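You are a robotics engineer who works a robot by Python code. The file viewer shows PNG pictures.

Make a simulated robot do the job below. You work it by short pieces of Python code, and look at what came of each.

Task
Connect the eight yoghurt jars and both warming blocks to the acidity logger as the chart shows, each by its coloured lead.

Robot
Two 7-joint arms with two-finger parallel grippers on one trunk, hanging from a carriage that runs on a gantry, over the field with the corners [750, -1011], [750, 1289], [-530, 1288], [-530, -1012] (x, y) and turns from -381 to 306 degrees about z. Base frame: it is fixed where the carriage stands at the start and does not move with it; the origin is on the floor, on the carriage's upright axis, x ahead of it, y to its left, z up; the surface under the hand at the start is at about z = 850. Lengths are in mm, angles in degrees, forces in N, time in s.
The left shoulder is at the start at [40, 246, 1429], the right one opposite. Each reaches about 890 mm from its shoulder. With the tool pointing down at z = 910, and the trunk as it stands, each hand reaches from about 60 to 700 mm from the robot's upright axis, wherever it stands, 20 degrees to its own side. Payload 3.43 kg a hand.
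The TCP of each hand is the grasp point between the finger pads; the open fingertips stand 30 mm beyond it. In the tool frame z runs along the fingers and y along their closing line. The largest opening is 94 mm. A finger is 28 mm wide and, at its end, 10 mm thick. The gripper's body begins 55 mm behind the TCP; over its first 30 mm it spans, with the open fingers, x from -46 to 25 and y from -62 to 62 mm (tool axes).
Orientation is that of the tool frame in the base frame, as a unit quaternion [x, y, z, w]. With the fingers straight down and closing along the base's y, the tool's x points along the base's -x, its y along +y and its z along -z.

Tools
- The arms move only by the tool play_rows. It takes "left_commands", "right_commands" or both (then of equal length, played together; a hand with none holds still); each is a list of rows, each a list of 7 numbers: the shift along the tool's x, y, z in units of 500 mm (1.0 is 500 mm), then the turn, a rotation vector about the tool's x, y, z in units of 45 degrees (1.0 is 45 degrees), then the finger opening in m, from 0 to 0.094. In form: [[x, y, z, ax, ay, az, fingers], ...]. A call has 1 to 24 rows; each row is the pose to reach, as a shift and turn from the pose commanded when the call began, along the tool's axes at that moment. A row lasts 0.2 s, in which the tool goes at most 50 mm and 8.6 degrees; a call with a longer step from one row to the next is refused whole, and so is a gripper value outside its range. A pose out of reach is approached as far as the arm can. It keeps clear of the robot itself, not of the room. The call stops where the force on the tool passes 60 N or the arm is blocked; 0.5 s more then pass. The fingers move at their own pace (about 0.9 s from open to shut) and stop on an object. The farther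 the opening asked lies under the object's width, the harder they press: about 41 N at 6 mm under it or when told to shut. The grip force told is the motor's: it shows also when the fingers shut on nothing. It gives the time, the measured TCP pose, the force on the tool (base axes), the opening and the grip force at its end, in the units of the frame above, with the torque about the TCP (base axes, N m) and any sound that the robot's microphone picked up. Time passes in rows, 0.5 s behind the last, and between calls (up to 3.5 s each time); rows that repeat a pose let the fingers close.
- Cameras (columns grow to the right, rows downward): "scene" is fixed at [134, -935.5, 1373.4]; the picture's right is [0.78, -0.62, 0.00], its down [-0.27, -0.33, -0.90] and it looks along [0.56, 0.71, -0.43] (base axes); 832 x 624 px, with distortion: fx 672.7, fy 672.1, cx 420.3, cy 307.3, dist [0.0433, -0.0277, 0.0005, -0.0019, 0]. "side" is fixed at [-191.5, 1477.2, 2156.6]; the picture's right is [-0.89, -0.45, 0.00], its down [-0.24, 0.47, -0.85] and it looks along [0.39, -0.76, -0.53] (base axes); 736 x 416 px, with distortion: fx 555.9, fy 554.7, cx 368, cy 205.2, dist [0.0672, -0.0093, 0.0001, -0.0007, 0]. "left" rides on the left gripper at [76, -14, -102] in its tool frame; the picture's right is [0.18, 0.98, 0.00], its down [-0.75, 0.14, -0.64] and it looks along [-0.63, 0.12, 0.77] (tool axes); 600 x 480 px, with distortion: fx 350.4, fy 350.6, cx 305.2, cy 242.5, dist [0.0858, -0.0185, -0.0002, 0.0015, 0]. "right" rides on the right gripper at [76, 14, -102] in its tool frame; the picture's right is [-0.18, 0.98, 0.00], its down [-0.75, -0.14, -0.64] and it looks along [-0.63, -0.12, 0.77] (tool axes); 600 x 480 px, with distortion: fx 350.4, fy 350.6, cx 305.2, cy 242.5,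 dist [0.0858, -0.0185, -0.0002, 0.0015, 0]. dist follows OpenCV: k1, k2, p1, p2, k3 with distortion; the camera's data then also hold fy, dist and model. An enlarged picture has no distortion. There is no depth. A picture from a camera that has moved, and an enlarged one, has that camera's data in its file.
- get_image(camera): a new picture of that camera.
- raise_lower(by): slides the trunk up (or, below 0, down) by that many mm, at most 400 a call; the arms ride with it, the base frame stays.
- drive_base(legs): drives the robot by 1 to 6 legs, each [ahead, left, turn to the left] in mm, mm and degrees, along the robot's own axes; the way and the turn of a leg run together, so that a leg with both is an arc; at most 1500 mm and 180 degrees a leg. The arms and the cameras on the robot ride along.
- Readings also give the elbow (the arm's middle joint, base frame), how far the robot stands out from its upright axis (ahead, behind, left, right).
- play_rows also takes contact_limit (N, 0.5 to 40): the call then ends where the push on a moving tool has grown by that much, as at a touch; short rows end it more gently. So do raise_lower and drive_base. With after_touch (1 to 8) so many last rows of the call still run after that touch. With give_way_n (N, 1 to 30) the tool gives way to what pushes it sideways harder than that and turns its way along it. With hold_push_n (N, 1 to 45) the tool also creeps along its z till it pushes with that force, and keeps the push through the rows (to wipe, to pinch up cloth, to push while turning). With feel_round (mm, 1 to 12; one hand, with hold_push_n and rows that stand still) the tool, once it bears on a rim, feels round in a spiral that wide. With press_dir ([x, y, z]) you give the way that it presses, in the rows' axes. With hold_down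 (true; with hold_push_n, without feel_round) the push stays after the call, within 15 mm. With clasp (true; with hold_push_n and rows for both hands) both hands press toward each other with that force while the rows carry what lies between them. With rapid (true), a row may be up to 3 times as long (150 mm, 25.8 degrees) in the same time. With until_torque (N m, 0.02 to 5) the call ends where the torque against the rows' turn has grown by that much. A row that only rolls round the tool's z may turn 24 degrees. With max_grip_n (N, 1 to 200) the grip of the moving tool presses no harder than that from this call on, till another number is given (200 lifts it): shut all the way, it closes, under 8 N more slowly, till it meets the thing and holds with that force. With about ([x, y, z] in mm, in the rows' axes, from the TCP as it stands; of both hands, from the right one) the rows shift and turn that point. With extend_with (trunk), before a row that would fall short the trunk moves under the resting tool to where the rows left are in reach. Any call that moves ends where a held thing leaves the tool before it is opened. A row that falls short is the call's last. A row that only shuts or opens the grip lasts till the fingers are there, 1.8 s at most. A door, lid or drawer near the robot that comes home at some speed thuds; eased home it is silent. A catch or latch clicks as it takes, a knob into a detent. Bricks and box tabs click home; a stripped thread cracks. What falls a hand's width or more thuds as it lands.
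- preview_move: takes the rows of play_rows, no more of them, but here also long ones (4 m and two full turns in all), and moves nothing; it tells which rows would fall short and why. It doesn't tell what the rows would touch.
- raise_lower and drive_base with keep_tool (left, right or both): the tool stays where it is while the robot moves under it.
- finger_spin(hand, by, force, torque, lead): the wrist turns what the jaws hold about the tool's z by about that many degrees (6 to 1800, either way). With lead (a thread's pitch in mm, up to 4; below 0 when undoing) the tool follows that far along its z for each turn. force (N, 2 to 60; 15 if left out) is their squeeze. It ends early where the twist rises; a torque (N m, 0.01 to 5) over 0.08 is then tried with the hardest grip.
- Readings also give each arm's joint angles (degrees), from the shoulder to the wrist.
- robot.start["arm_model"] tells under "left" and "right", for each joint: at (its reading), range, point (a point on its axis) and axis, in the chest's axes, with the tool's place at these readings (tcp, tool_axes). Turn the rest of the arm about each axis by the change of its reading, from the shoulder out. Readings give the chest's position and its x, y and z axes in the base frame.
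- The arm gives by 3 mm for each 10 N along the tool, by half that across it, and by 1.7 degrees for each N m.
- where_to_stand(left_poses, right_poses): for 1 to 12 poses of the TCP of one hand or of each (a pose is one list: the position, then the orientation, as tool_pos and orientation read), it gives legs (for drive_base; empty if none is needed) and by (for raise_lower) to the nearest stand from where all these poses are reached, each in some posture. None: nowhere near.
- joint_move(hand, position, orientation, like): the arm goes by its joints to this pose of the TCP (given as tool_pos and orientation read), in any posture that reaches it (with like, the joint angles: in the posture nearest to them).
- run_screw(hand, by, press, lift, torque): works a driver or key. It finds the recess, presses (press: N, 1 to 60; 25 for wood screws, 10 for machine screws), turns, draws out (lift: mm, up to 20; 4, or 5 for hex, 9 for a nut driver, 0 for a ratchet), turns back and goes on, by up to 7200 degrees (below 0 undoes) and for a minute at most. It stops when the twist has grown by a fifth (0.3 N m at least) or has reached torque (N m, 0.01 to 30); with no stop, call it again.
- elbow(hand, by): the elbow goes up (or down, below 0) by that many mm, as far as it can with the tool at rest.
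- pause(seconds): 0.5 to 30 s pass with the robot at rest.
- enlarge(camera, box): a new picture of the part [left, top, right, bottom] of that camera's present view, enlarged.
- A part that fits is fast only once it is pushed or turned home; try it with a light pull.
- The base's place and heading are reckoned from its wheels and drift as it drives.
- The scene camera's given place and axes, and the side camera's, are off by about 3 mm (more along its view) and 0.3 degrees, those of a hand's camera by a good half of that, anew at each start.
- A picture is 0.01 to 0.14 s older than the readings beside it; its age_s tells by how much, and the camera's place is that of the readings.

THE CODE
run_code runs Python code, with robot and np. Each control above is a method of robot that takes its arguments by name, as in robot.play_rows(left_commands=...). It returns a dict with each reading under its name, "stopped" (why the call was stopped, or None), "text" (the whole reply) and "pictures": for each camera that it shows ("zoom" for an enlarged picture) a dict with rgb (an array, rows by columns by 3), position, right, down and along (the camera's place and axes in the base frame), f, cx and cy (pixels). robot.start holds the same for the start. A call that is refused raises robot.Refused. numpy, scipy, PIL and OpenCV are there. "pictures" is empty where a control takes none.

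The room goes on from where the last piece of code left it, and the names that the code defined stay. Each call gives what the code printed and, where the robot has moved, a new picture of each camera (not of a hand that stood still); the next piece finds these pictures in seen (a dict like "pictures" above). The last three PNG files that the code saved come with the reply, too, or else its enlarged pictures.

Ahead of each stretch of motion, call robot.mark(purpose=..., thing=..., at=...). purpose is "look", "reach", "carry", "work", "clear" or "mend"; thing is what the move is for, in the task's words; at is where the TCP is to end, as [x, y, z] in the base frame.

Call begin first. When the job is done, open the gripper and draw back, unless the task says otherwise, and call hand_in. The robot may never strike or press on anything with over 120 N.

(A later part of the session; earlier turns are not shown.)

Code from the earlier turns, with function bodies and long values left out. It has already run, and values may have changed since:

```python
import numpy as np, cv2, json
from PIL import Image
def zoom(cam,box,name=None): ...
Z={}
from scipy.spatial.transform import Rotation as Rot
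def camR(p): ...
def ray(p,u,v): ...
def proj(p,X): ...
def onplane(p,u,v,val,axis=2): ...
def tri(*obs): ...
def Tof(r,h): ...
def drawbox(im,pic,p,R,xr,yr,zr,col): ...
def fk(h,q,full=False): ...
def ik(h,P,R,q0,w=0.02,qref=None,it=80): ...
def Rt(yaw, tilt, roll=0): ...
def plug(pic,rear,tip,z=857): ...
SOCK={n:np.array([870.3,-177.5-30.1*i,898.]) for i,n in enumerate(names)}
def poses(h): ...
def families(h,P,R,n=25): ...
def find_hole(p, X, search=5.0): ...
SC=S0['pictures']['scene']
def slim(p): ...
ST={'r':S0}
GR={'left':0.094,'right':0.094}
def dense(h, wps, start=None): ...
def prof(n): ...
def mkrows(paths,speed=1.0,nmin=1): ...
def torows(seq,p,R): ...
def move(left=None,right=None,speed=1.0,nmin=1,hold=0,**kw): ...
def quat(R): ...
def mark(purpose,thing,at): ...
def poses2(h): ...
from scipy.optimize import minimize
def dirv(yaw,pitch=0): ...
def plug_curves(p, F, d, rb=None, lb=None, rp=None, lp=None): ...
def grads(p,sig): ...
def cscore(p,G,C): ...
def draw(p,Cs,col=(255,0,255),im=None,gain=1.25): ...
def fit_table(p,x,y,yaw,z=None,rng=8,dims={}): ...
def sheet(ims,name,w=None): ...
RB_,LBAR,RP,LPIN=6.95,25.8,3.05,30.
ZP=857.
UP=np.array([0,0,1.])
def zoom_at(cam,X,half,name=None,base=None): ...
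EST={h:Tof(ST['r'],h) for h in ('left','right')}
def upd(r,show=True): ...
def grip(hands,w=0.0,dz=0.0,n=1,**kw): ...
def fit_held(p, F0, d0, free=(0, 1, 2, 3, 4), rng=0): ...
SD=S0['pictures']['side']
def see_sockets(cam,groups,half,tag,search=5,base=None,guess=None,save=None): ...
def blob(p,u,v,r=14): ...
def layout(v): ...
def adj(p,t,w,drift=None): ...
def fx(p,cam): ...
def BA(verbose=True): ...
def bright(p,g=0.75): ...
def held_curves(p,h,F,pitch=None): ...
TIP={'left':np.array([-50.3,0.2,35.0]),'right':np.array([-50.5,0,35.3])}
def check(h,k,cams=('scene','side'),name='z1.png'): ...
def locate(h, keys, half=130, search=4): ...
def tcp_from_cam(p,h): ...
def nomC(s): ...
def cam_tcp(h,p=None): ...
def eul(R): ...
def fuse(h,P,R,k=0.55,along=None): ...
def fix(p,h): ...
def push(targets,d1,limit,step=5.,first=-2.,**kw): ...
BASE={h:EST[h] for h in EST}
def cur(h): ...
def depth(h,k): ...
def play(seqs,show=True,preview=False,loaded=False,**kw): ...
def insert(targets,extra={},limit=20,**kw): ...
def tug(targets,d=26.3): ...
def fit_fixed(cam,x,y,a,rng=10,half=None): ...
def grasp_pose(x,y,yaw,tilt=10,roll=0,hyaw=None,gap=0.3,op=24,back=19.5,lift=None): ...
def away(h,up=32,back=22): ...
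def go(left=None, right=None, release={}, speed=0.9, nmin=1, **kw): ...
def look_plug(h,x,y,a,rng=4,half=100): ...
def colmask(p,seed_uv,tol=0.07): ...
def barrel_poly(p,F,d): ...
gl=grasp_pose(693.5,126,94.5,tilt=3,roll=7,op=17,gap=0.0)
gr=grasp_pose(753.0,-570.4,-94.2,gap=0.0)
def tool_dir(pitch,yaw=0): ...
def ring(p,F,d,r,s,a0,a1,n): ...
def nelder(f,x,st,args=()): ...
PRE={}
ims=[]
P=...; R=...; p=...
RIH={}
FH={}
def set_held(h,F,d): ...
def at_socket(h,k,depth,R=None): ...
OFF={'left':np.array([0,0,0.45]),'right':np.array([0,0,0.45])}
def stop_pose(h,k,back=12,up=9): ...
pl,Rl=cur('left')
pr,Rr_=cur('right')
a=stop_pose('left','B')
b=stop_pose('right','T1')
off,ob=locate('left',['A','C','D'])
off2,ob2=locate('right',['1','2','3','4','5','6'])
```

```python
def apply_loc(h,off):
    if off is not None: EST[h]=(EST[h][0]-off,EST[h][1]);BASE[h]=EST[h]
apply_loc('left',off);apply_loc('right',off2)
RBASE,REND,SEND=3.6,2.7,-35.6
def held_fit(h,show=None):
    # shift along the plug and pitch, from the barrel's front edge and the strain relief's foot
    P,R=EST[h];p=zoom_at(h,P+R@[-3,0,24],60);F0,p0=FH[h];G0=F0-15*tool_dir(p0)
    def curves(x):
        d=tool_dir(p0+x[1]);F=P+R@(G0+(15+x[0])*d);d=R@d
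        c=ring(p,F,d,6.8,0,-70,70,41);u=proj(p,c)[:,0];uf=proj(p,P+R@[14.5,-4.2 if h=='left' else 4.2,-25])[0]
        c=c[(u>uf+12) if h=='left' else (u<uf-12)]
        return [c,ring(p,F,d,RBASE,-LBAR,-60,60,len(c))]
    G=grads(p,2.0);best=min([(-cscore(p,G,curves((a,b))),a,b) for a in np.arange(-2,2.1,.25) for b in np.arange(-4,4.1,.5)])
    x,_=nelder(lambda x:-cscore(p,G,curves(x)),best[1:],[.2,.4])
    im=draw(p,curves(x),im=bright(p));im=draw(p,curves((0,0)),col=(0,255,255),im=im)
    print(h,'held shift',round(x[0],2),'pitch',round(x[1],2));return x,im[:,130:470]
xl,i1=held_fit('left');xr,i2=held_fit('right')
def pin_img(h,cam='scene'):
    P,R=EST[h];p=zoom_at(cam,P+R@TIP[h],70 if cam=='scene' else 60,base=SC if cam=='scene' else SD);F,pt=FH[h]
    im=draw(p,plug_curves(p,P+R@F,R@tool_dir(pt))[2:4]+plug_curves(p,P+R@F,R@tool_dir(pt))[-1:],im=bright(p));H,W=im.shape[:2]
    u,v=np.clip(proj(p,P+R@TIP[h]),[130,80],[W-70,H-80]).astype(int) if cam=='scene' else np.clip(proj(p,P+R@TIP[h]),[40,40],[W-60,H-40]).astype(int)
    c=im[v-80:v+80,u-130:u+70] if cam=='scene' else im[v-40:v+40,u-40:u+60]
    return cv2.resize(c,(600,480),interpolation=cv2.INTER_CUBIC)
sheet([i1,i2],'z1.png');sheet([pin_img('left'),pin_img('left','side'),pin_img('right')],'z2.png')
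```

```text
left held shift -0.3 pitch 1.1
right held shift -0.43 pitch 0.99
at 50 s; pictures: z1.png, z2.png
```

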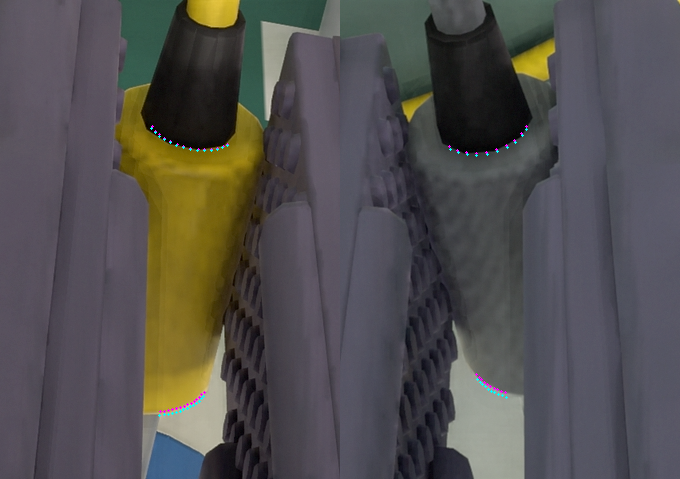

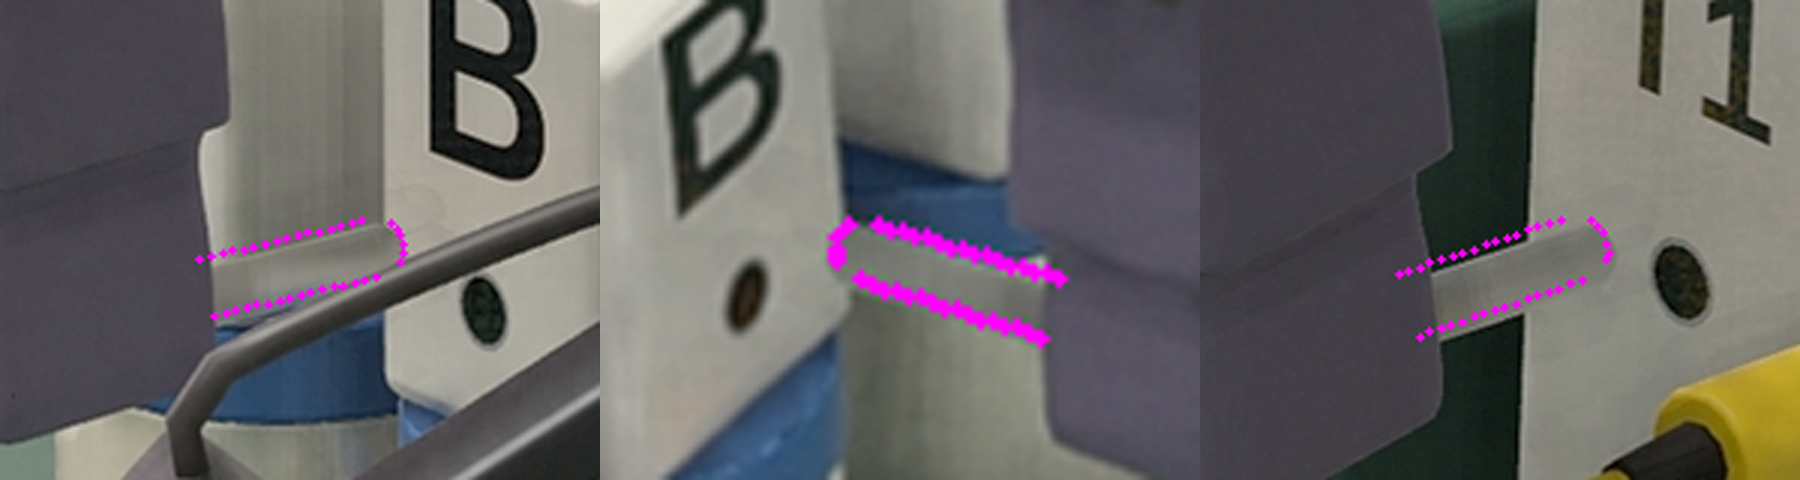

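```python
def apply_held(h,x):
    F0,p0=FH[h];G0=F0-15*tool_dir(p0);d=tool_dir(p0+x[1]);set_held(h,G0+(15+x[0])*d,d)
apply_held('left',xl);apply_held('right',xr)
OFF={'left':np.array([0,0,0.2]),'right':np.array([0,0,0.2])}
DEPTHS=[-5,-2.5,-0.5,1.5,3.5,6,10,15,20,25,29,32,34.5,36]
def insert(targets,extra={},limit=22,depths=None,**kw):
    seqs={}
    for h,k in targets.items():
        P,R=cur(h);d0=(P+R@TIP[h]-SOCK[k])[0];s=[]
        if d0<-7: s=[((P+at_socket(h,k,-7))/2+[0,0,-1.5],RIH[h],0.0)]
        seqs[h]=s+[(at_socket(h,k,d),RIH[h],0.0) for d in (depths or DEPTHS) if d>d0+0.5]
    m=max(len(s) for s in seqs.values())
    for h in seqs: seqs[h]=[seqs[h][0]]*(m-len(seqs[h]))+seqs[h]
    for h,s in extra.items(): seqs[h]=s+[s[-1]]*(m-len(s))
    r=play(seqs,contact_limit=limit,**kw)
    for h,k in targets.items(): print('  tip-socket',h,k,depth(h,k))
    return r
def tug(targets,d=26.8):
    r=play({h:[(at_socket(h,k,x),RIH[h],0.0) for x in (30,d,d)] for h,k in targets.items()},loaded=True)
    for h,k in targets.items(): print('  tip-socket',h,k,depth(h,k))
    return r
T={'left':'B','right':'T1'}
mark('work','yellow lead into jar B and grey lead into T1',at_socket('left','B',30))
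r=insert(T)
print([l for l in r['text'].split('\n') if 'heard' in l])
```

```text
left tip [-48.4   0.1  29.7] pitch 4.3
right tip [-46.5   0.1  34.7] pitch 11.0
t=53.2 stopped=None
 left: [852.7  42.  996.3] yaw -0.0 roll -0.3 tilt 4.1 F [-6.3, -0.5, 5.1] T [-0.02, 0.01, -0.01] w 12.6 g 41.5 q [12, 1, 22, 86, -28, -94, 7]
 right: [ 832.3 -175.5  926.8] yaw -0.3 roll 0.0 tilt 10.9 F [-2.5, -1.6, -0.7] T [-0.02, 0.08, -0.09] w 12.5 g 40.9 q [42, -19, -64, 32, -38, -56, 98] {'right hand out of reach, approached as far as the arm can': "row 10 (row 10: the arm would meet the robot's body; short by 5.0 mm and 0.0 degrees)"}
   left measured-aim [-20.6   0.7   0.6]
   right measured-aim [-21.1   1.9   0.8]
  tip-socket left B [15.2  0.5  0.6]
  tip-socket right T1 [14.8  1.6  0.8]
[]
at 53 s; pictures: scene, right, left, side
```

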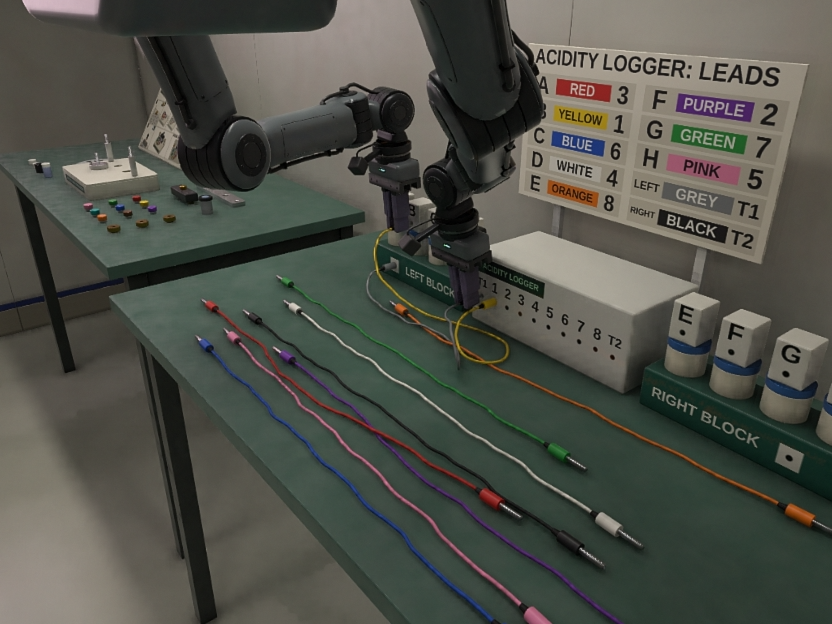

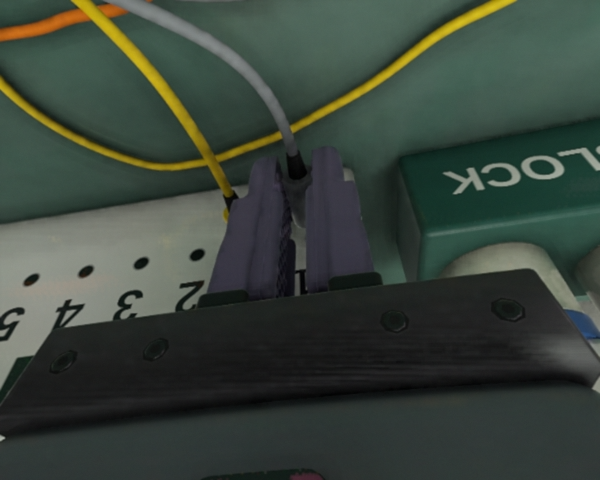

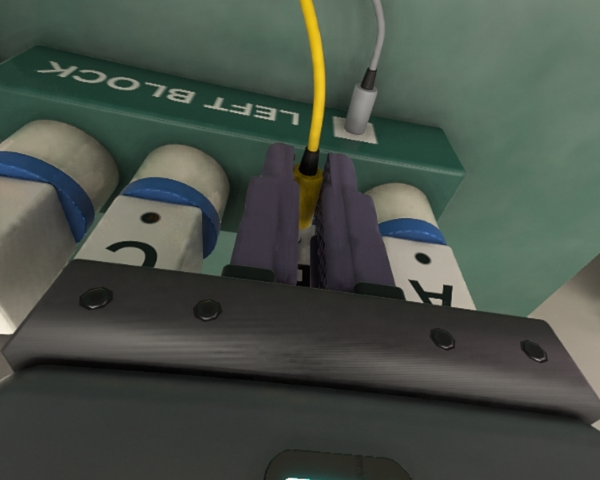

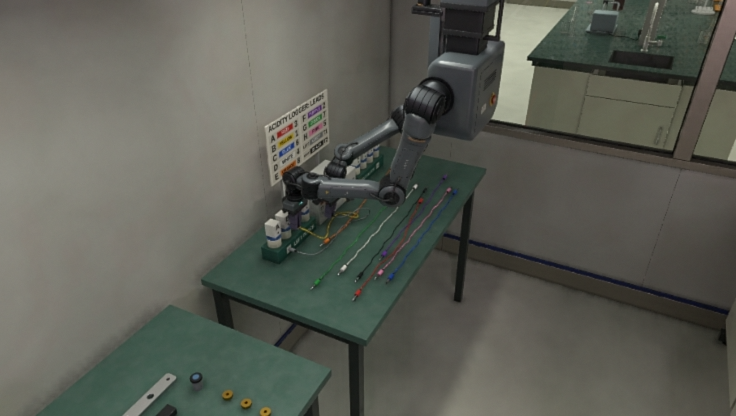

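```python
print(ST['r']['text'])
BASE['left']=(at_socket('left','B',20),RIH['left']);BASE['right']=(at_socket('right','T1',15.5),RIH['right'])
t=play({'right':[(at_socket('right','T1',d),RIH['right'],0.0) for d in (20,25,29,32,36)]},preview=True)
for chz in (1498,1460,1430):
    ch=np.array([360.3,-314.3,chz]);P=at_socket('right','T1',36)
    q,e,m=ik('right',P-ch,RIH['right'],ST['r']['right_joint angles'],w=0.0);print(chz,q,e,fk('right',q,True)[2][3]+ch)
    q,e,m=ik('right',P-ch,RIH['right'],ST['r']['right_joint angles'],w=0.03);print(chz,q,e,fk('right',q,True)[2][3]+ch)
```

```text
time_s: 53.2
left_tool_pos: [852.7, 42.0, 996.3]
left_orientation: [0.0, 0.999, -0.003, 0.036]
left_force: [-6.3, -0.5, 5.1]
left_wrist_torque: [-0.02, 0.01, -0.01]
left_width: 12.6
left_grasp_force: 41.5
left_joint angles: [11.6, 1.0, 22.0, 85.7, -28.2, -93.6, 6.6]
left_elbow: [500.5, -50.6, 1174.5]
right_tool_pos: [832.3, -175.5, 926.8]
right_orientation: [0.003, 0.995, 0.0, 0.095]
right_force: [-2.5, -1.6, -0.7]
right_wrist_torque: [-0.02, 0.08, -0.09]
right_width: 12.5
right_grasp_force: 40.9
right_joint angles: [41.9, -18.9, -64.3, 32.1, -38.4, -56.3, 97.5]
right_elbow: [619.4, -429.7, 1274.7]
right hand out of reach, approached as far as the arm can: row 10 (row 10: the arm would meet the robot's body; short by 5.0 mm and 0.0 degrees)
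left joints allow a turn about the tool's z of: [230.0, -260.0]
right joints allow a turn about the tool's z of: [0.0, -10.0]
trunk travel left (down, up): [-652.0, 129.0]
robot x, y, heading: [360.0, -315.3, -0.6]
stands out: [532.0, 94.0, 416.0, 319.0]
chest position: [358.5, -316.0, 1498.3]
chest axes: [[1.0, -0.0075, -0.0011], [0.0075, 1.0, -0.0002], [0.0011, 0.0002, 1.0]]
right hand would fall short: row 1, 2, 3, 4, 5 (row 1: the arm would meet the robot's body; short by 5.0 mm and 0.0 degrees; the last pose is in reach with the trunk moved by -100.0 mm; with extend_with the robot looks for a place from which the rows are in reach)
1498 [ 44.8 -21.7 -62.8  23.6 -35.4 -52.5  92.5] 3.897538846757401e-13 [ 624.9 -409.3 1292. ]
1498 [ 36.7 -19.8 -51.6  33.  -19.1 -62.6  70.9] 1.0872905222115637e-12 [ 601.5 -422.8 1260.7]
1460 [ 44.1 -17.1 -59.9  36.8 -44.9 -60.4 100.1] 5.024604182132679e-13 [ 631.6 -435.1 1244.3]
1460 [ 37.  -16.4 -51.3  43.2 -31.  -69.2  81.8] 6.253600741072322e-13 [ 607.4 -441.4 1217.8]
1430 [ 44.  -15.8 -56.2  42.9 -51.9 -65.5 104.8] 9.135455834501594e-13 [ 634.6 -443.4 1212.8]
1430 [ 36.6 -15.5 -48.4  49.3 -37.3 -74.4  85.9] 5.875773209328835e-13 [ 607.9 -447.5 1185.3]
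at 53 s; pictures: scene, side
```

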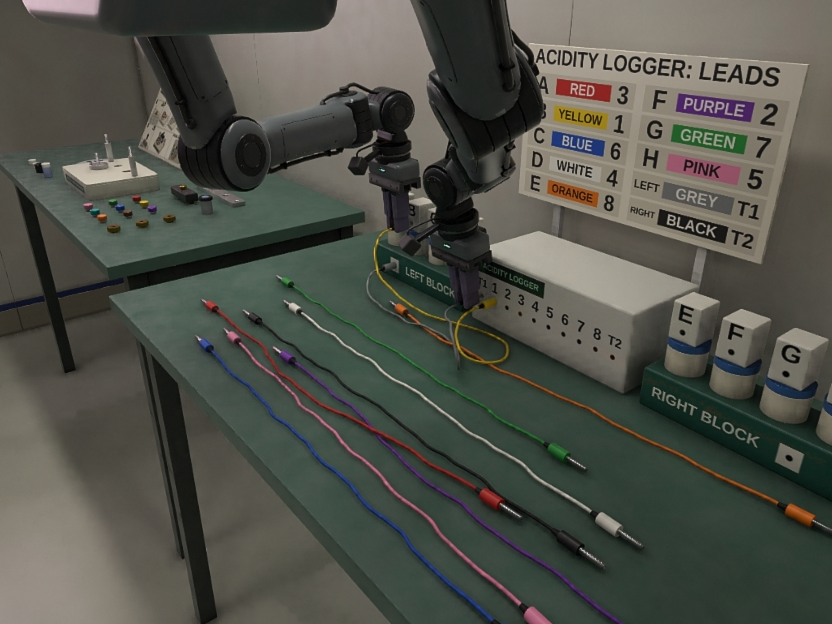

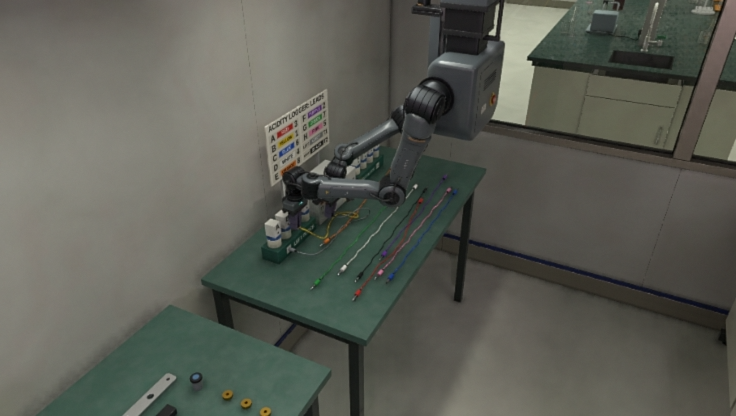

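```python
def play(seqs,show=True,preview=False,loaded=False,**kw):
    n=len(next(iter(seqs.values())));i=0
    if preview:
        args={h+'_commands':torows(s[::-1][::max(1,int(np.ceil(n/24)))][::-1],*cur(h)) for h,s in seqs.items()}
        t=robot.preview_move(**args)['text']
        if show: print(t)
        return t
    while i<n:
        m=min(24,n-i) if (n-i<=24 or n-i>=36) else (n-i+1)//2
        args={h+'_commands':torows(s[i:i+m],*cur(h)) for h,s in seqs.items()}
        r=robot.play_rows(**args,**kw)
        short=any('out of reach' in k for k in r)
        if short and not r['stopped']: r['stopped']='short'
        i+=m;upd(r,show and (i>=n or r['stopped'] is not None))
        for h,s in seqs.items():
            GR[h]=s[i-1][2];T=s[i-1][:2]
            if r['stopped'] or 'hold_push_n' in kw or 'give_way_n' in kw:
                e=fuse(h,*T,k=1);BASE[h]=EST[h]
            elif loaded or np.linalg.norm(r[h+'_force'])>3:
                e=fuse(h,*T,k=1);BASE[h]=T
            else:
                e=fuse(h,*T);BASE[h]=EST[h]
            if show and i>=n: print('  ',h,'measured-aim',e)
        if r['stopped']: break
    return r
def rolled(h,roll): return Rt(0,FH[h][1],roll)
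def pose_at(h,k,d,R): return (SOCK[k]+OFF[h]+[d,0,0]-R@TIP[h],R,0.0)
for roll in (6,9):
    s=[pose_at('right','T1',16,rolled('right',roll/2)),pose_at('right','T1',18,rolled('right',roll))]+[pose_at('right','T1',d,rolled('right',roll)) for d in (22,26,30,33,37)]
    t=play({'right':s},preview=True)
```

```text
every row is in reach
every row is in reach
at 53 s; pictures: scene, side
```

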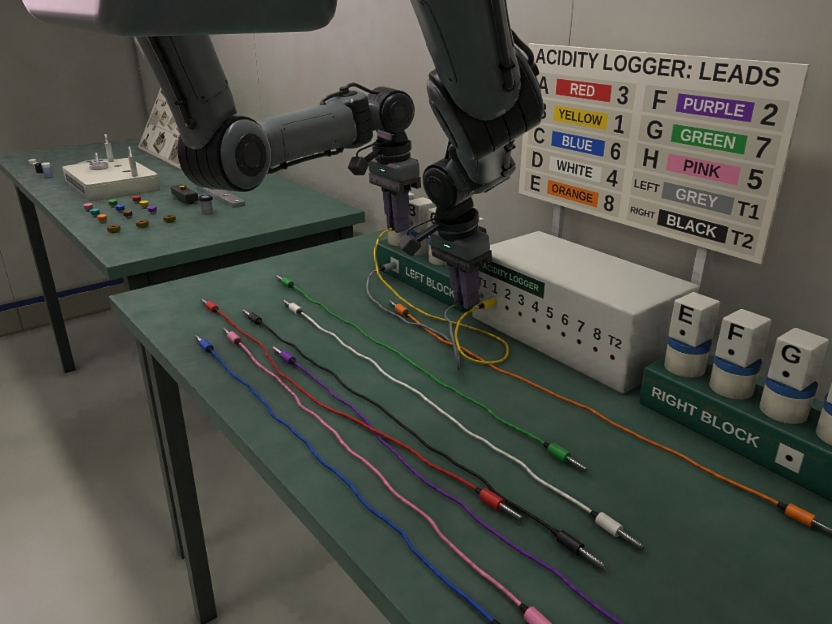

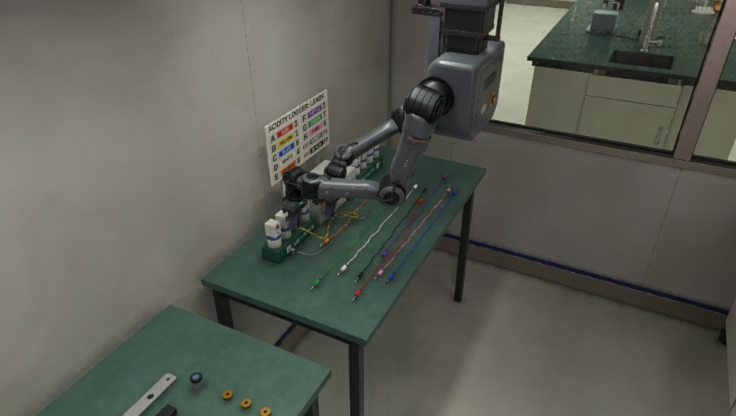

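```python
RIH['right']=rolled('right',7)
sr=[pose_at('right','T1',16,rolled('right',2.3)),pose_at('right','T1',17,rolled('right',4.6))]+[pose_at('right','T1',d,RIH['right']) for d in (19,23,27,30,33,35,36.5)]
sl=[pose_at('left','B',d,RIH['left']) for d in (22,24,26,28,30,32,34,35.5,36.5)]
r=play({'left':sl,'right':sr},contact_limit=22)
print(depth('left','B'),depth('right','T1'));print([l for l in r['text'].split('\n') if 'heard' in l])
```

```text
t=55.4 stopped=None
 left: [865.6  41.6 996. ] yaw -0.0 roll -0.1 tilt 3.9 F [-13.8, 0.6, 11.9] T [-0.05, 0.13, -0.01] w 12.6 g 41.2 q [14, 2, 21, 83, -27, -93, 7]
 right: [ 846.3 -179.2  927.1] yaw -0.1 roll 6.8 tilt 10.3 F [-16.8, -6.6, 8.6] T [-0.11, 0.08, -0.17] w 12.5 g 40.9 q [43, -16, -63, 34, -40, -49, 98] {'heard': 'snap, snap'}
   left measured-aim [-9.   0.3  0.8]
   right measured-aim [-7.1  1.1  1.3]
[27.3  0.2  0.6] [29.2  1.1  0.9]
['heard: snap, snap']
at 55 s; pictures: scene, right, left, side
```

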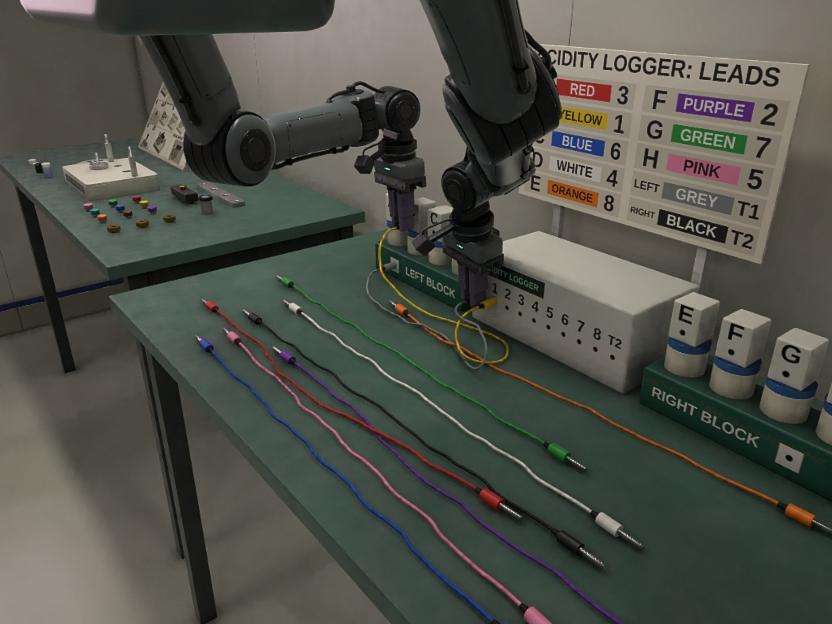

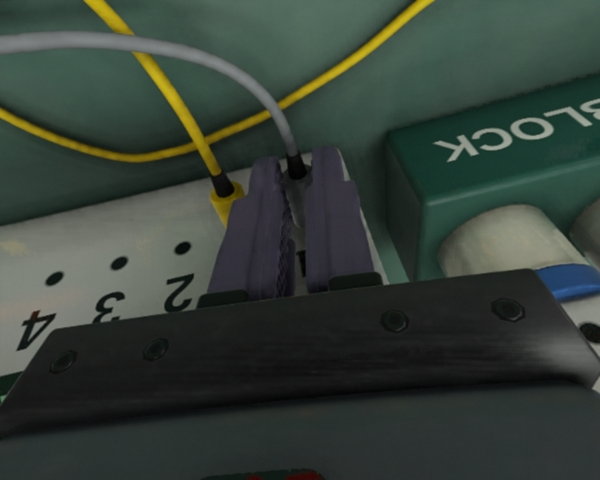

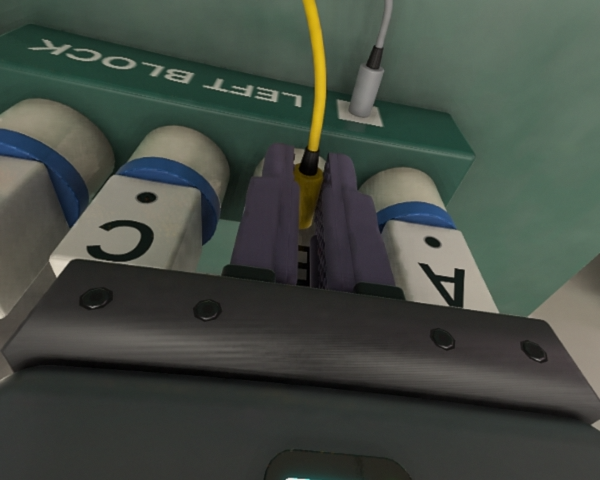

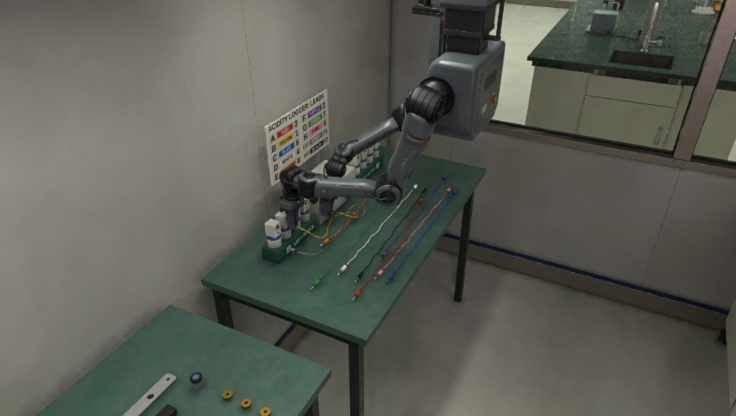

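```python
r=tug(T)
def seat(h,k,keys):
    off,ob=locate(h,keys)
    if off is not None: print('  seated depth',h,k,depth(h,k)-off)
    return off
seat('left','B',['A','C','D']);seat('right','T1',['2','3','4','5'])
p=fix(zoom('scene',[360,265,530,392]),'scene');Image.fromarray(bright(p)).save('z1.png')
v,im,p=fit_fixed('scene',785,-50,92,rng=14);print(v);Image.fromarray(im).save('z2.png')
v2,im2,p=fit_fixed('scene',812,-754,-88,rng=8);print('orange R',v2)
p=zoom_at('side',[780,-60,ZP],60,base=SD);Image.fromarray(bright(p)).save('z3.png')
```

```text
t=56.1 stopped=None
 left: [865.6  41.7 995.8] yaw -0.0 roll -0.3 tilt 4.2 F [1.7, -0.9, 1.6] T [-0.03, 0.18, -0.03] w 12.6 g 40.9 q [13, 2, 21, 84, -28, -93, 7]
 right: [ 846.2 -179.5  927. ] yaw -0.0 roll 7.1 tilt 10.6 F [-0.9, -0.1, -1.6] T [0.02, 0.16, 0.07] w 12.5 g 41.0 q [42, -15, -64, 36, -40, -49, 98] 
   left measured-aim [1.7 0.5 0.3]
   right measured-aim [1.9 0.9 0.9]
  tip-socket left B [28.5  0.3  0.4]
  tip-socket right T1 [28.5  1.   0.7]
left seen ['A', 'C'] offset [-0.07, 0.08, 0.52] rms 0.06
  seated depth left B [28.5  0.2 -0.1]
right seen ['2', '3', '4'] offset [-0.51, 0.6, 0.15] rms 0.06
  seated depth right T1 [29.   0.4  0.5]
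[785.4 -50.8  82.8]
orange R [ 812.3 -754.   -87.5]
at 56 s; pictures: scene, side, z1.png, z2.png, z3.png
```

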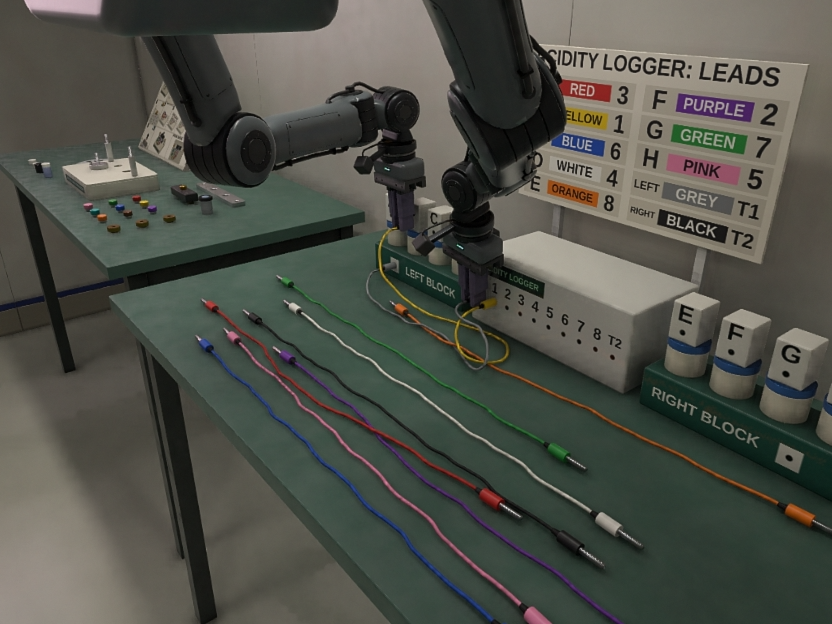

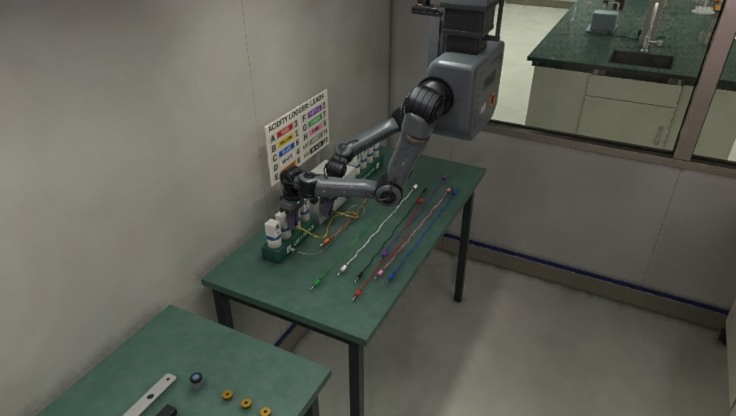

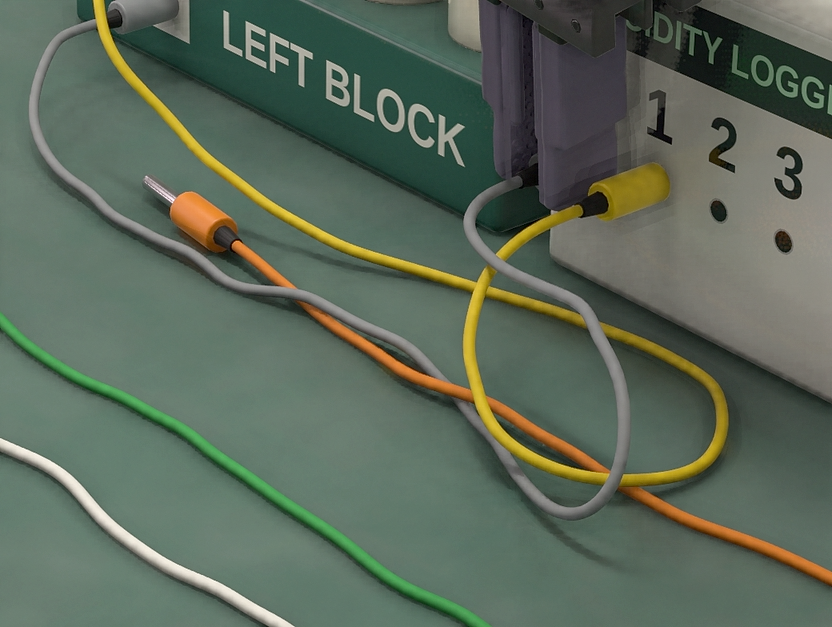

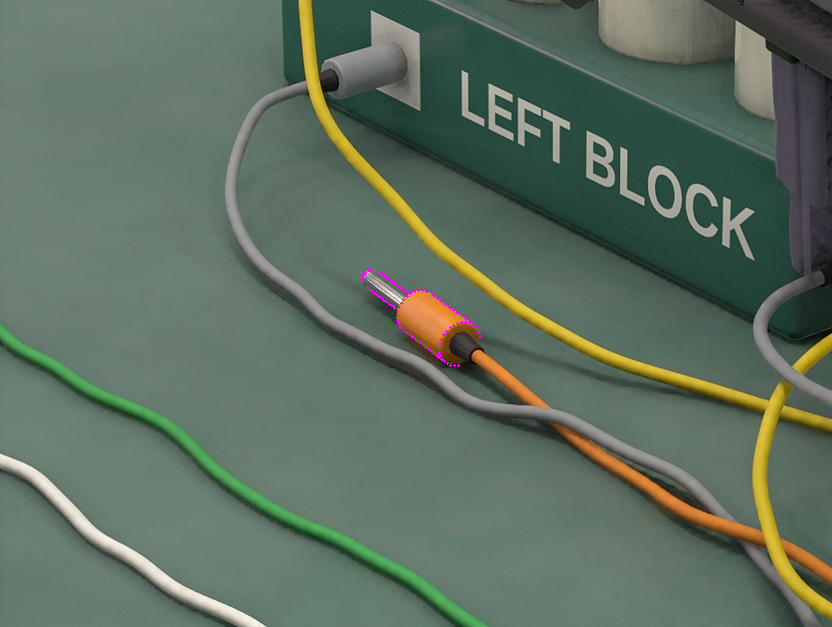

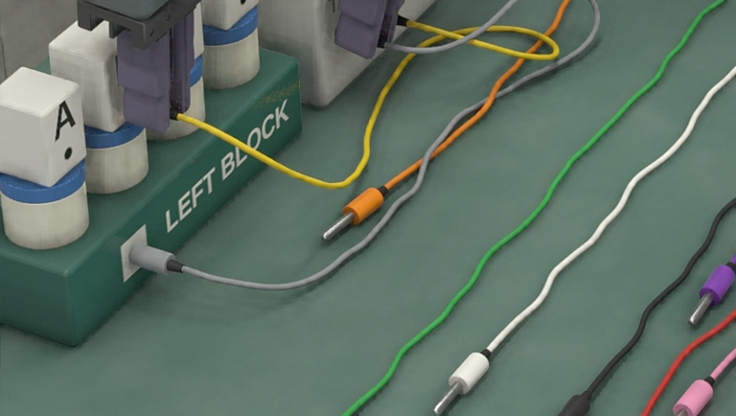

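```python
r=play({'left':[pose_at('left','B',24.6,RIH['left'])]*2,'right':[pose_at('right','T1',23.6,RIH['right'])]*2},loaded=True)
seat('left','B',['A','C','D']);seat('right','T1',['2','3','4','5'])
ps=zoom_at('scene',[785,-50,ZP],70,base=SC);pd=zoom_at('side',[780,-60,ZP],60,base=SD)
def curve3d(pa,A,pb,B):
    B=np.array(B,float);t=np.linspace(0,len(B)-1,300);Bd=np.c_[np.interp(t,range(len(B)),B[:,0]),np.interp(t,range(len(B)),B[:,1])];out=[]
    for a in A:
        c=[tri((pa,*a),(pb,*b)) for b in Bd];k=min(range(len(c)),key=lambda i:sum(c[i][1]));out.append(np.r_[c[k][0],sum(c[k][1])])
    return np.array(out)
print(curve3d(ps,[(350,152),(400,205),(435,246),(490,285),(545,325),(600,352),(680,381)],pd,[(190,120),(235,141),(290,172),(325,184),(345,184),(360,170),(366,140),(385,92),(402,63),(420,46)]))
print(curve3d(ps,[(300,292),(340,328),(400,357),(440,378),(480,406),(540,413)],pd,[(240,286),(290,286),(320,276),(345,256),(380,226),(415,187),(430,152),(470,110)]))
```

```text
t=56.7 stopped=None
 left: [865.5  41.7 995.8] yaw -0.1 roll -0.5 tilt 4.2 F [5.9, -2.6, -2.5] T [-0.11, 0.18, -0.07] w 12.6 g 40.8 q [13, 2, 21, 84, -28, -93, 7]
 right: [ 846.1 -179.6  926.9] yaw 0.1 roll 7.4 tilt 10.8 F [5.1, 2.6, -4.8] T [0.03, 0.15, 0.1] w 12.5 g 40.9 q [42, -14, -64, 37, -40, -49, 98] 
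   left measured-aim [3.8 0.5 0.3]
   right measured-aim [5.3 1.2 0.9]
left seen ['A', 'C'] offset [-0.11, 0.02, 0.47] rms 0.05
  seated depth left B [28.5  0.2 -0. ]
right seen ['2', '3', '4'] offset [0.08, 0.96, 0.18] rms 0.04
  seated depth right T1 [28.7  0.5  0.8]
[[ 783.8  -20.1  899.5    0. ]
 [ 789.3  -37.8  886.6    0. ]
 [ 792.2  -51.4  877.1    0.2]
 [ 803.2  -64.1  865.6    0. ]
 [ 813.9  -77.2  854.     0. ]
 [ 828.5  -85.8  843.9    0. ]
 [ 823.9 -128.5  852.     0. ]]
[[ 782.6    6.6  843.4    0. ]
 [ 789.    -5.6  833.6    0. ]
 [ 810.4   -7.9  817.9    0. ]
 [ 821.2  -14.5  809.8    0. ]
 [ 830.2  -23.6  800.6    0. ]
 [ 774.6 -124.4  855.2    0. ]]
at 57 s; pictures: scene, side, 268_zoom.png, 269_zoom.png, 270_zoom.png
```

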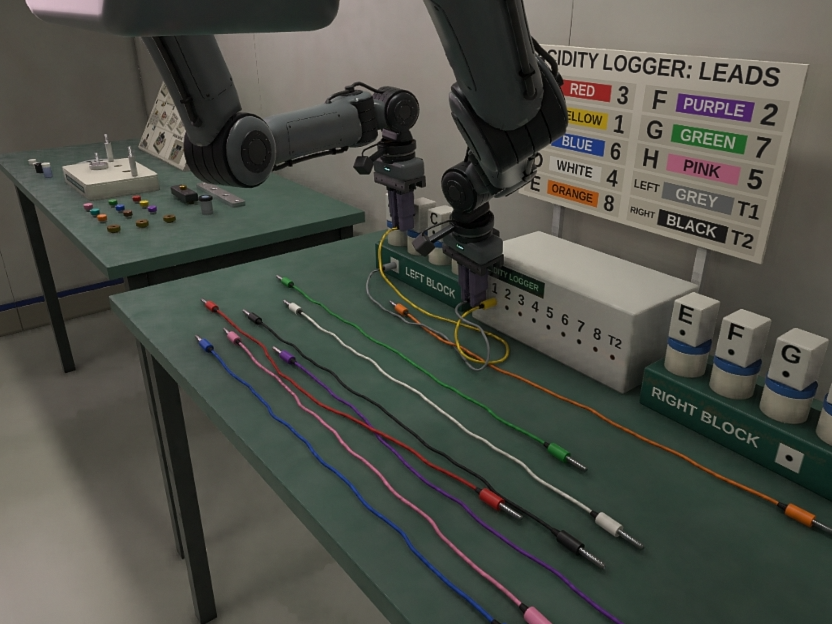

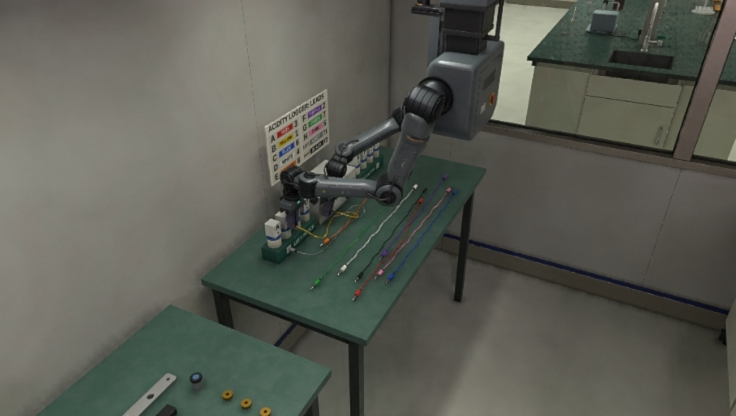

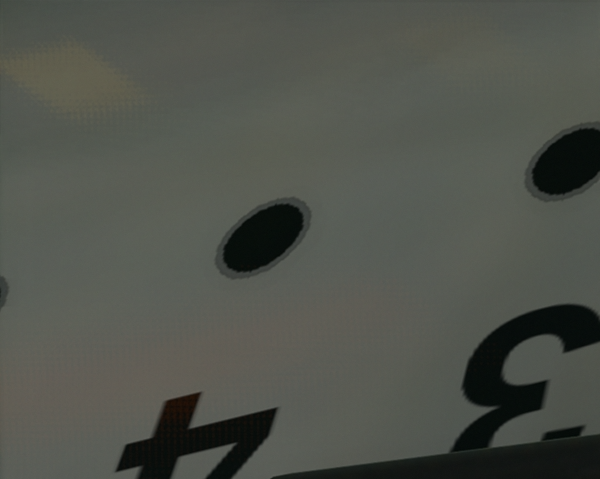

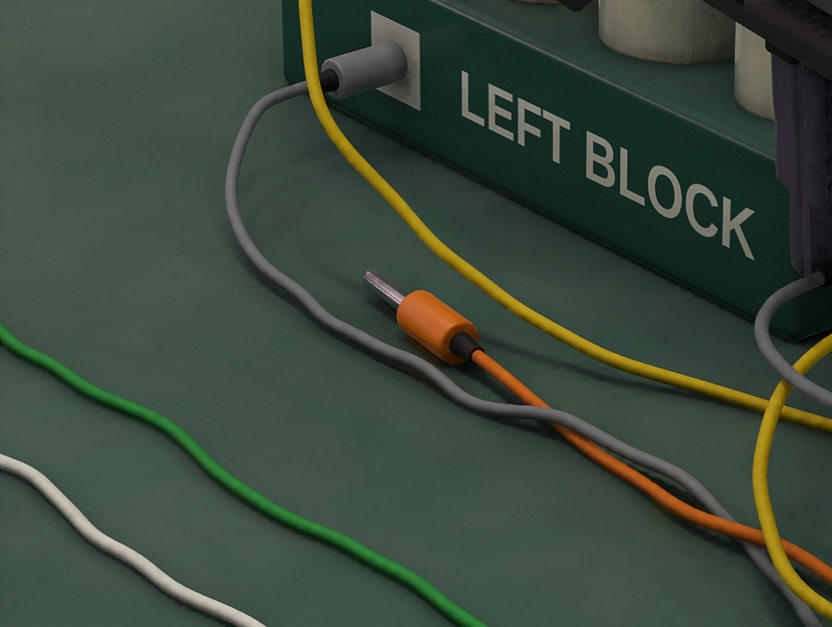

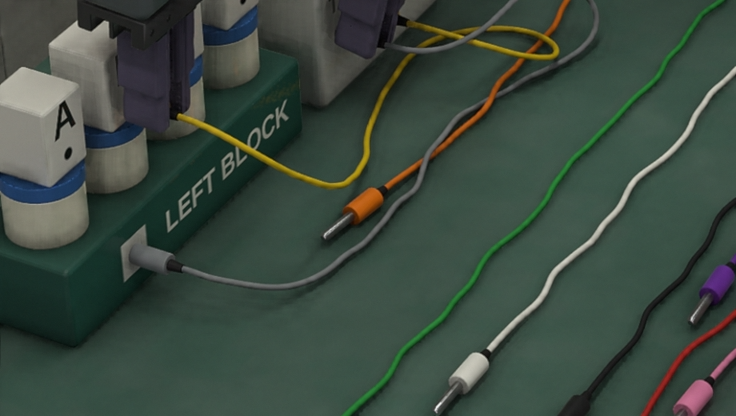

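```python
def safe_go(left=None,right=None,release={},speed=0.9,nmin=1,**kw):
    g0=dict(GR)
    for h,w in release.items(): GR[h]=w
    paths={h:dense(h,w) for h,w in (('left',left),('right',right)) if w}
    seqs=mkrows(paths,speed,nmin)
    t=play(seqs,preview=True,show=False)
    if not t.startswith('every row'):
        GR.update(g0);print('NOT MOVED:',t);return None
    if release:
        for h in seqs: seqs[h]=[(*cur(h),GR[h])]+seqs[h]
    return play(seqs,**kw)
gl=grasp_pose(785.4,-50.8,85,tilt=8,op=20);gr=grasp_pose(812.3,-754,-87.5,tilt=8)
mark('reach','orange lead',gl[0])
r=safe_go(left=away('left',26,22)+[([805,-25,1005],Rt(45,6),0.021),(gl[0]+[-4,-10,52],gl[1],0.021)],
     right=away('right',40,22)+[([795,-330,990],Rt(-25,10),0.024),([800,-640,965],Rt(-78,8),0.026),(gr[0]+35*UP,gr[1],0.026)],release={'left':0.021,'right':0.019})
if r:
    vl,i1,p1=look_plug('left',785.4,-50.8,85,half=130);vr,i2,p2=look_plug('right',812.3,-754,-87.5)
    print(vl,vr);sheet([i1,i2],'z1.png')
    ps=zoom_at('scene',[785,-50,ZP],70,base=SC);Image.fromarray(bright(ps)).save('z2.png')
```

```text
t=62.2 stopped=None
 left: [780.1 -82.7 933.8] yaw 85.1 roll -0.1 tilt 8.0 F [-0.8, -0.6, -0.1] T [-0.02, -0.01, 0.02] w 20.5 g 0.1 q [-1, 8, -16, 91, 16, -90, 86]
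 right: [ 812.1 -730.1  914.9] yaw -87.6 roll 0.1 tilt 8.0 F [0.6, -0.2, 0.4] T [-0.01, 0.0, -0.03] w 25.5 g 0.0 q [10, 19, 6, 71, -49, -77, 126] 
   left measured-aim [ 1.1  0.6 -0. ]
   right measured-aim [ 1.4  1.6 -2.1]
[785.  -49.4  89.8] [ 814.1 -752.2  -87.4]
at 62 s; pictures: scene, right, left, side, z1.png, z2.png
```

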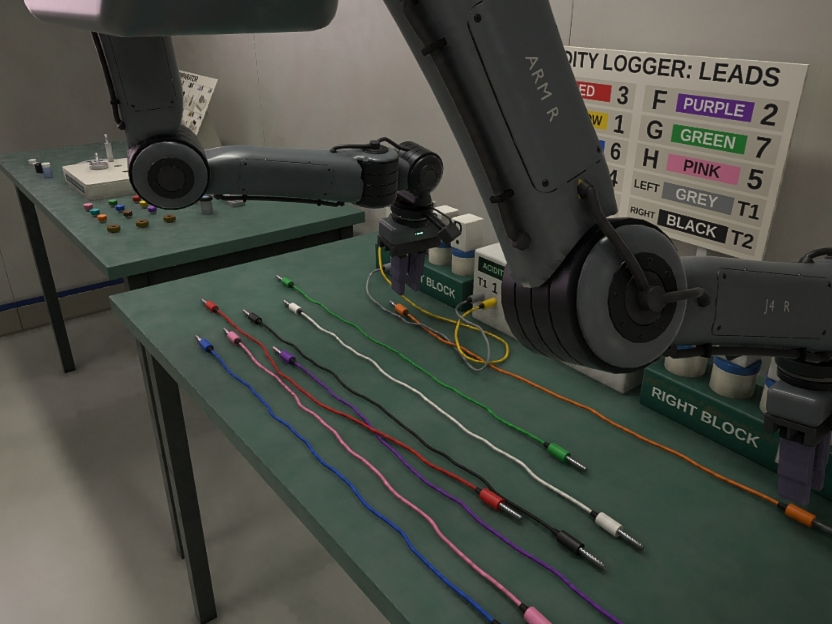

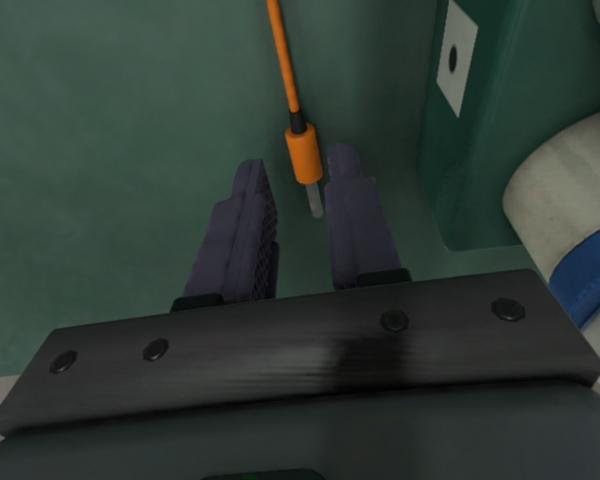

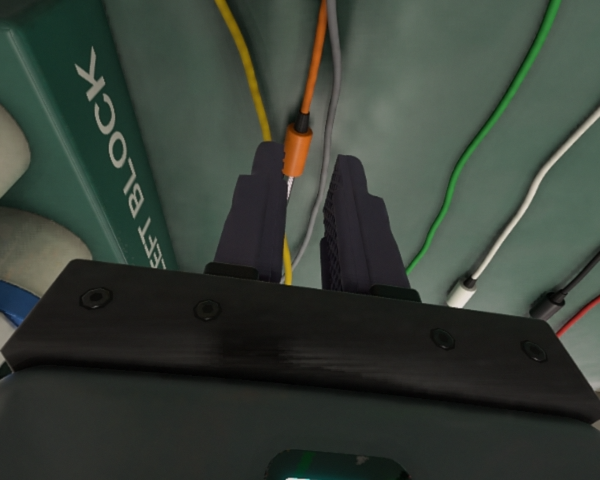

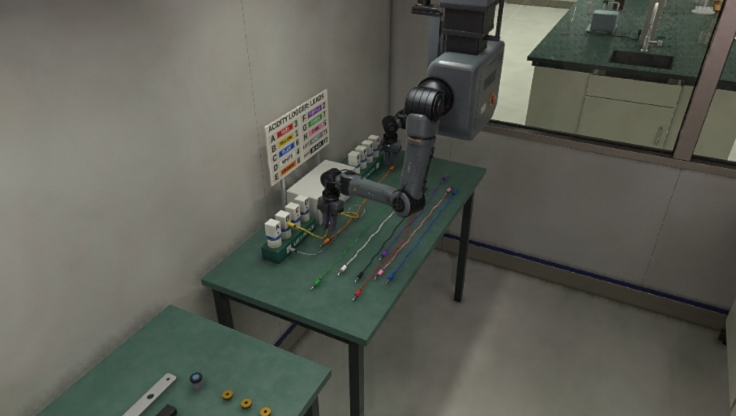

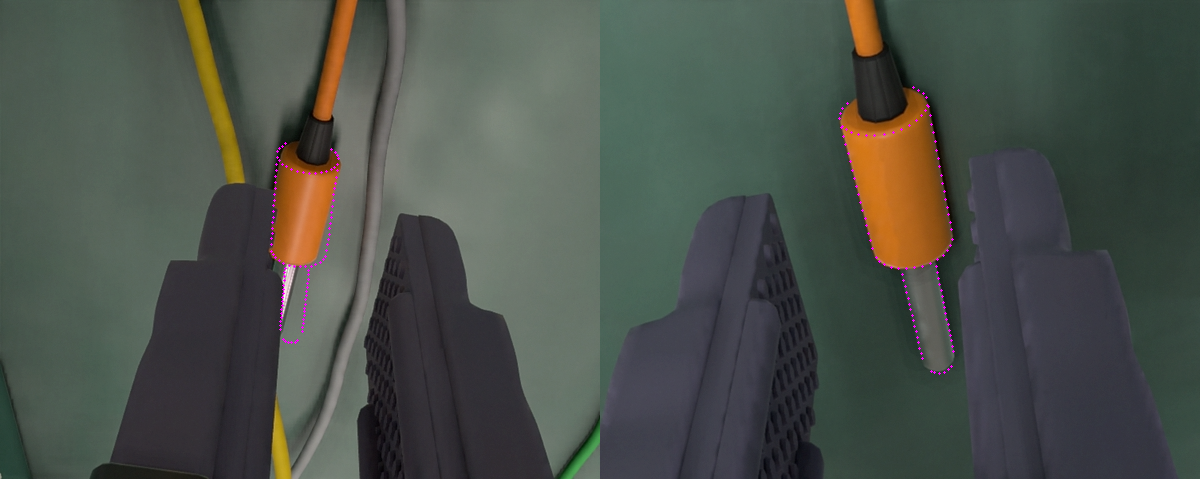

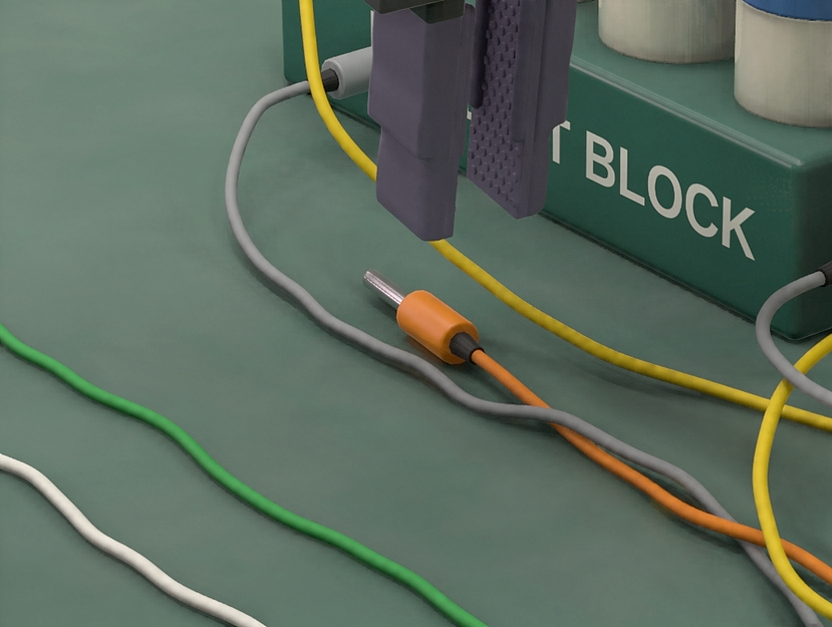

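```python
print(curve3d(p1,[(190,10),(208,70),(228,140),(237,180),(279,420),(283,470)],ps,[(310,50),(325,115),(350,152),(400,205),(435,246),(490,285),(545,325),(600,352),(680,381),(760,405)]))
print(curve3d(p1,[(396,20),(389,95),(378,150),(373,210),(366,270),(350,335),(328,410)],ps,[(250,250),(300,292),(340,328),(400,357),(440,378),(480,406),(540,413),(600,437),(650,463)]))
for q in [(308,172),(293,265)]:
    o,d=ray(p1,*q);print(o+d*(864-o[2])/d[2])
im=draw(p1,plug_curves(p1,np.array([786.3,-49.6,ZP]),dirv(84)),im=bright(p1));Image.fromarray(im).save('z1.png')
```

```text
[[ 810.8 -104.6  857.3    0. ]
 [ 806.9  -93.9  859.7    0.2]
 [ 802.2  -81.4  864.3    0. ]
 [ 799.8  -73.9  867.5    0.2]
 [ 786.   -26.7  894.5    0.2]
 [ 784.1  -16.5  901.4    0. ]]
[[ 769.3 -104.7  851.2    0. ]
 [ 768.4  -89.4  852.7    0. ]
 [ 768.7  -76.   852.5    0.2]
 [ 767.6  -59.9  852.6    0.2]
 [ 766.8  -41.3  852.1    0. ]
 [ 768.3  -19.5  853.8    0.2]
 [ 771.4   10.   855.8    0. ]]
[784.5 -75.5 864. ]
[786.  -49.7 864. ]
at 62 s; pictures: z1.png
```

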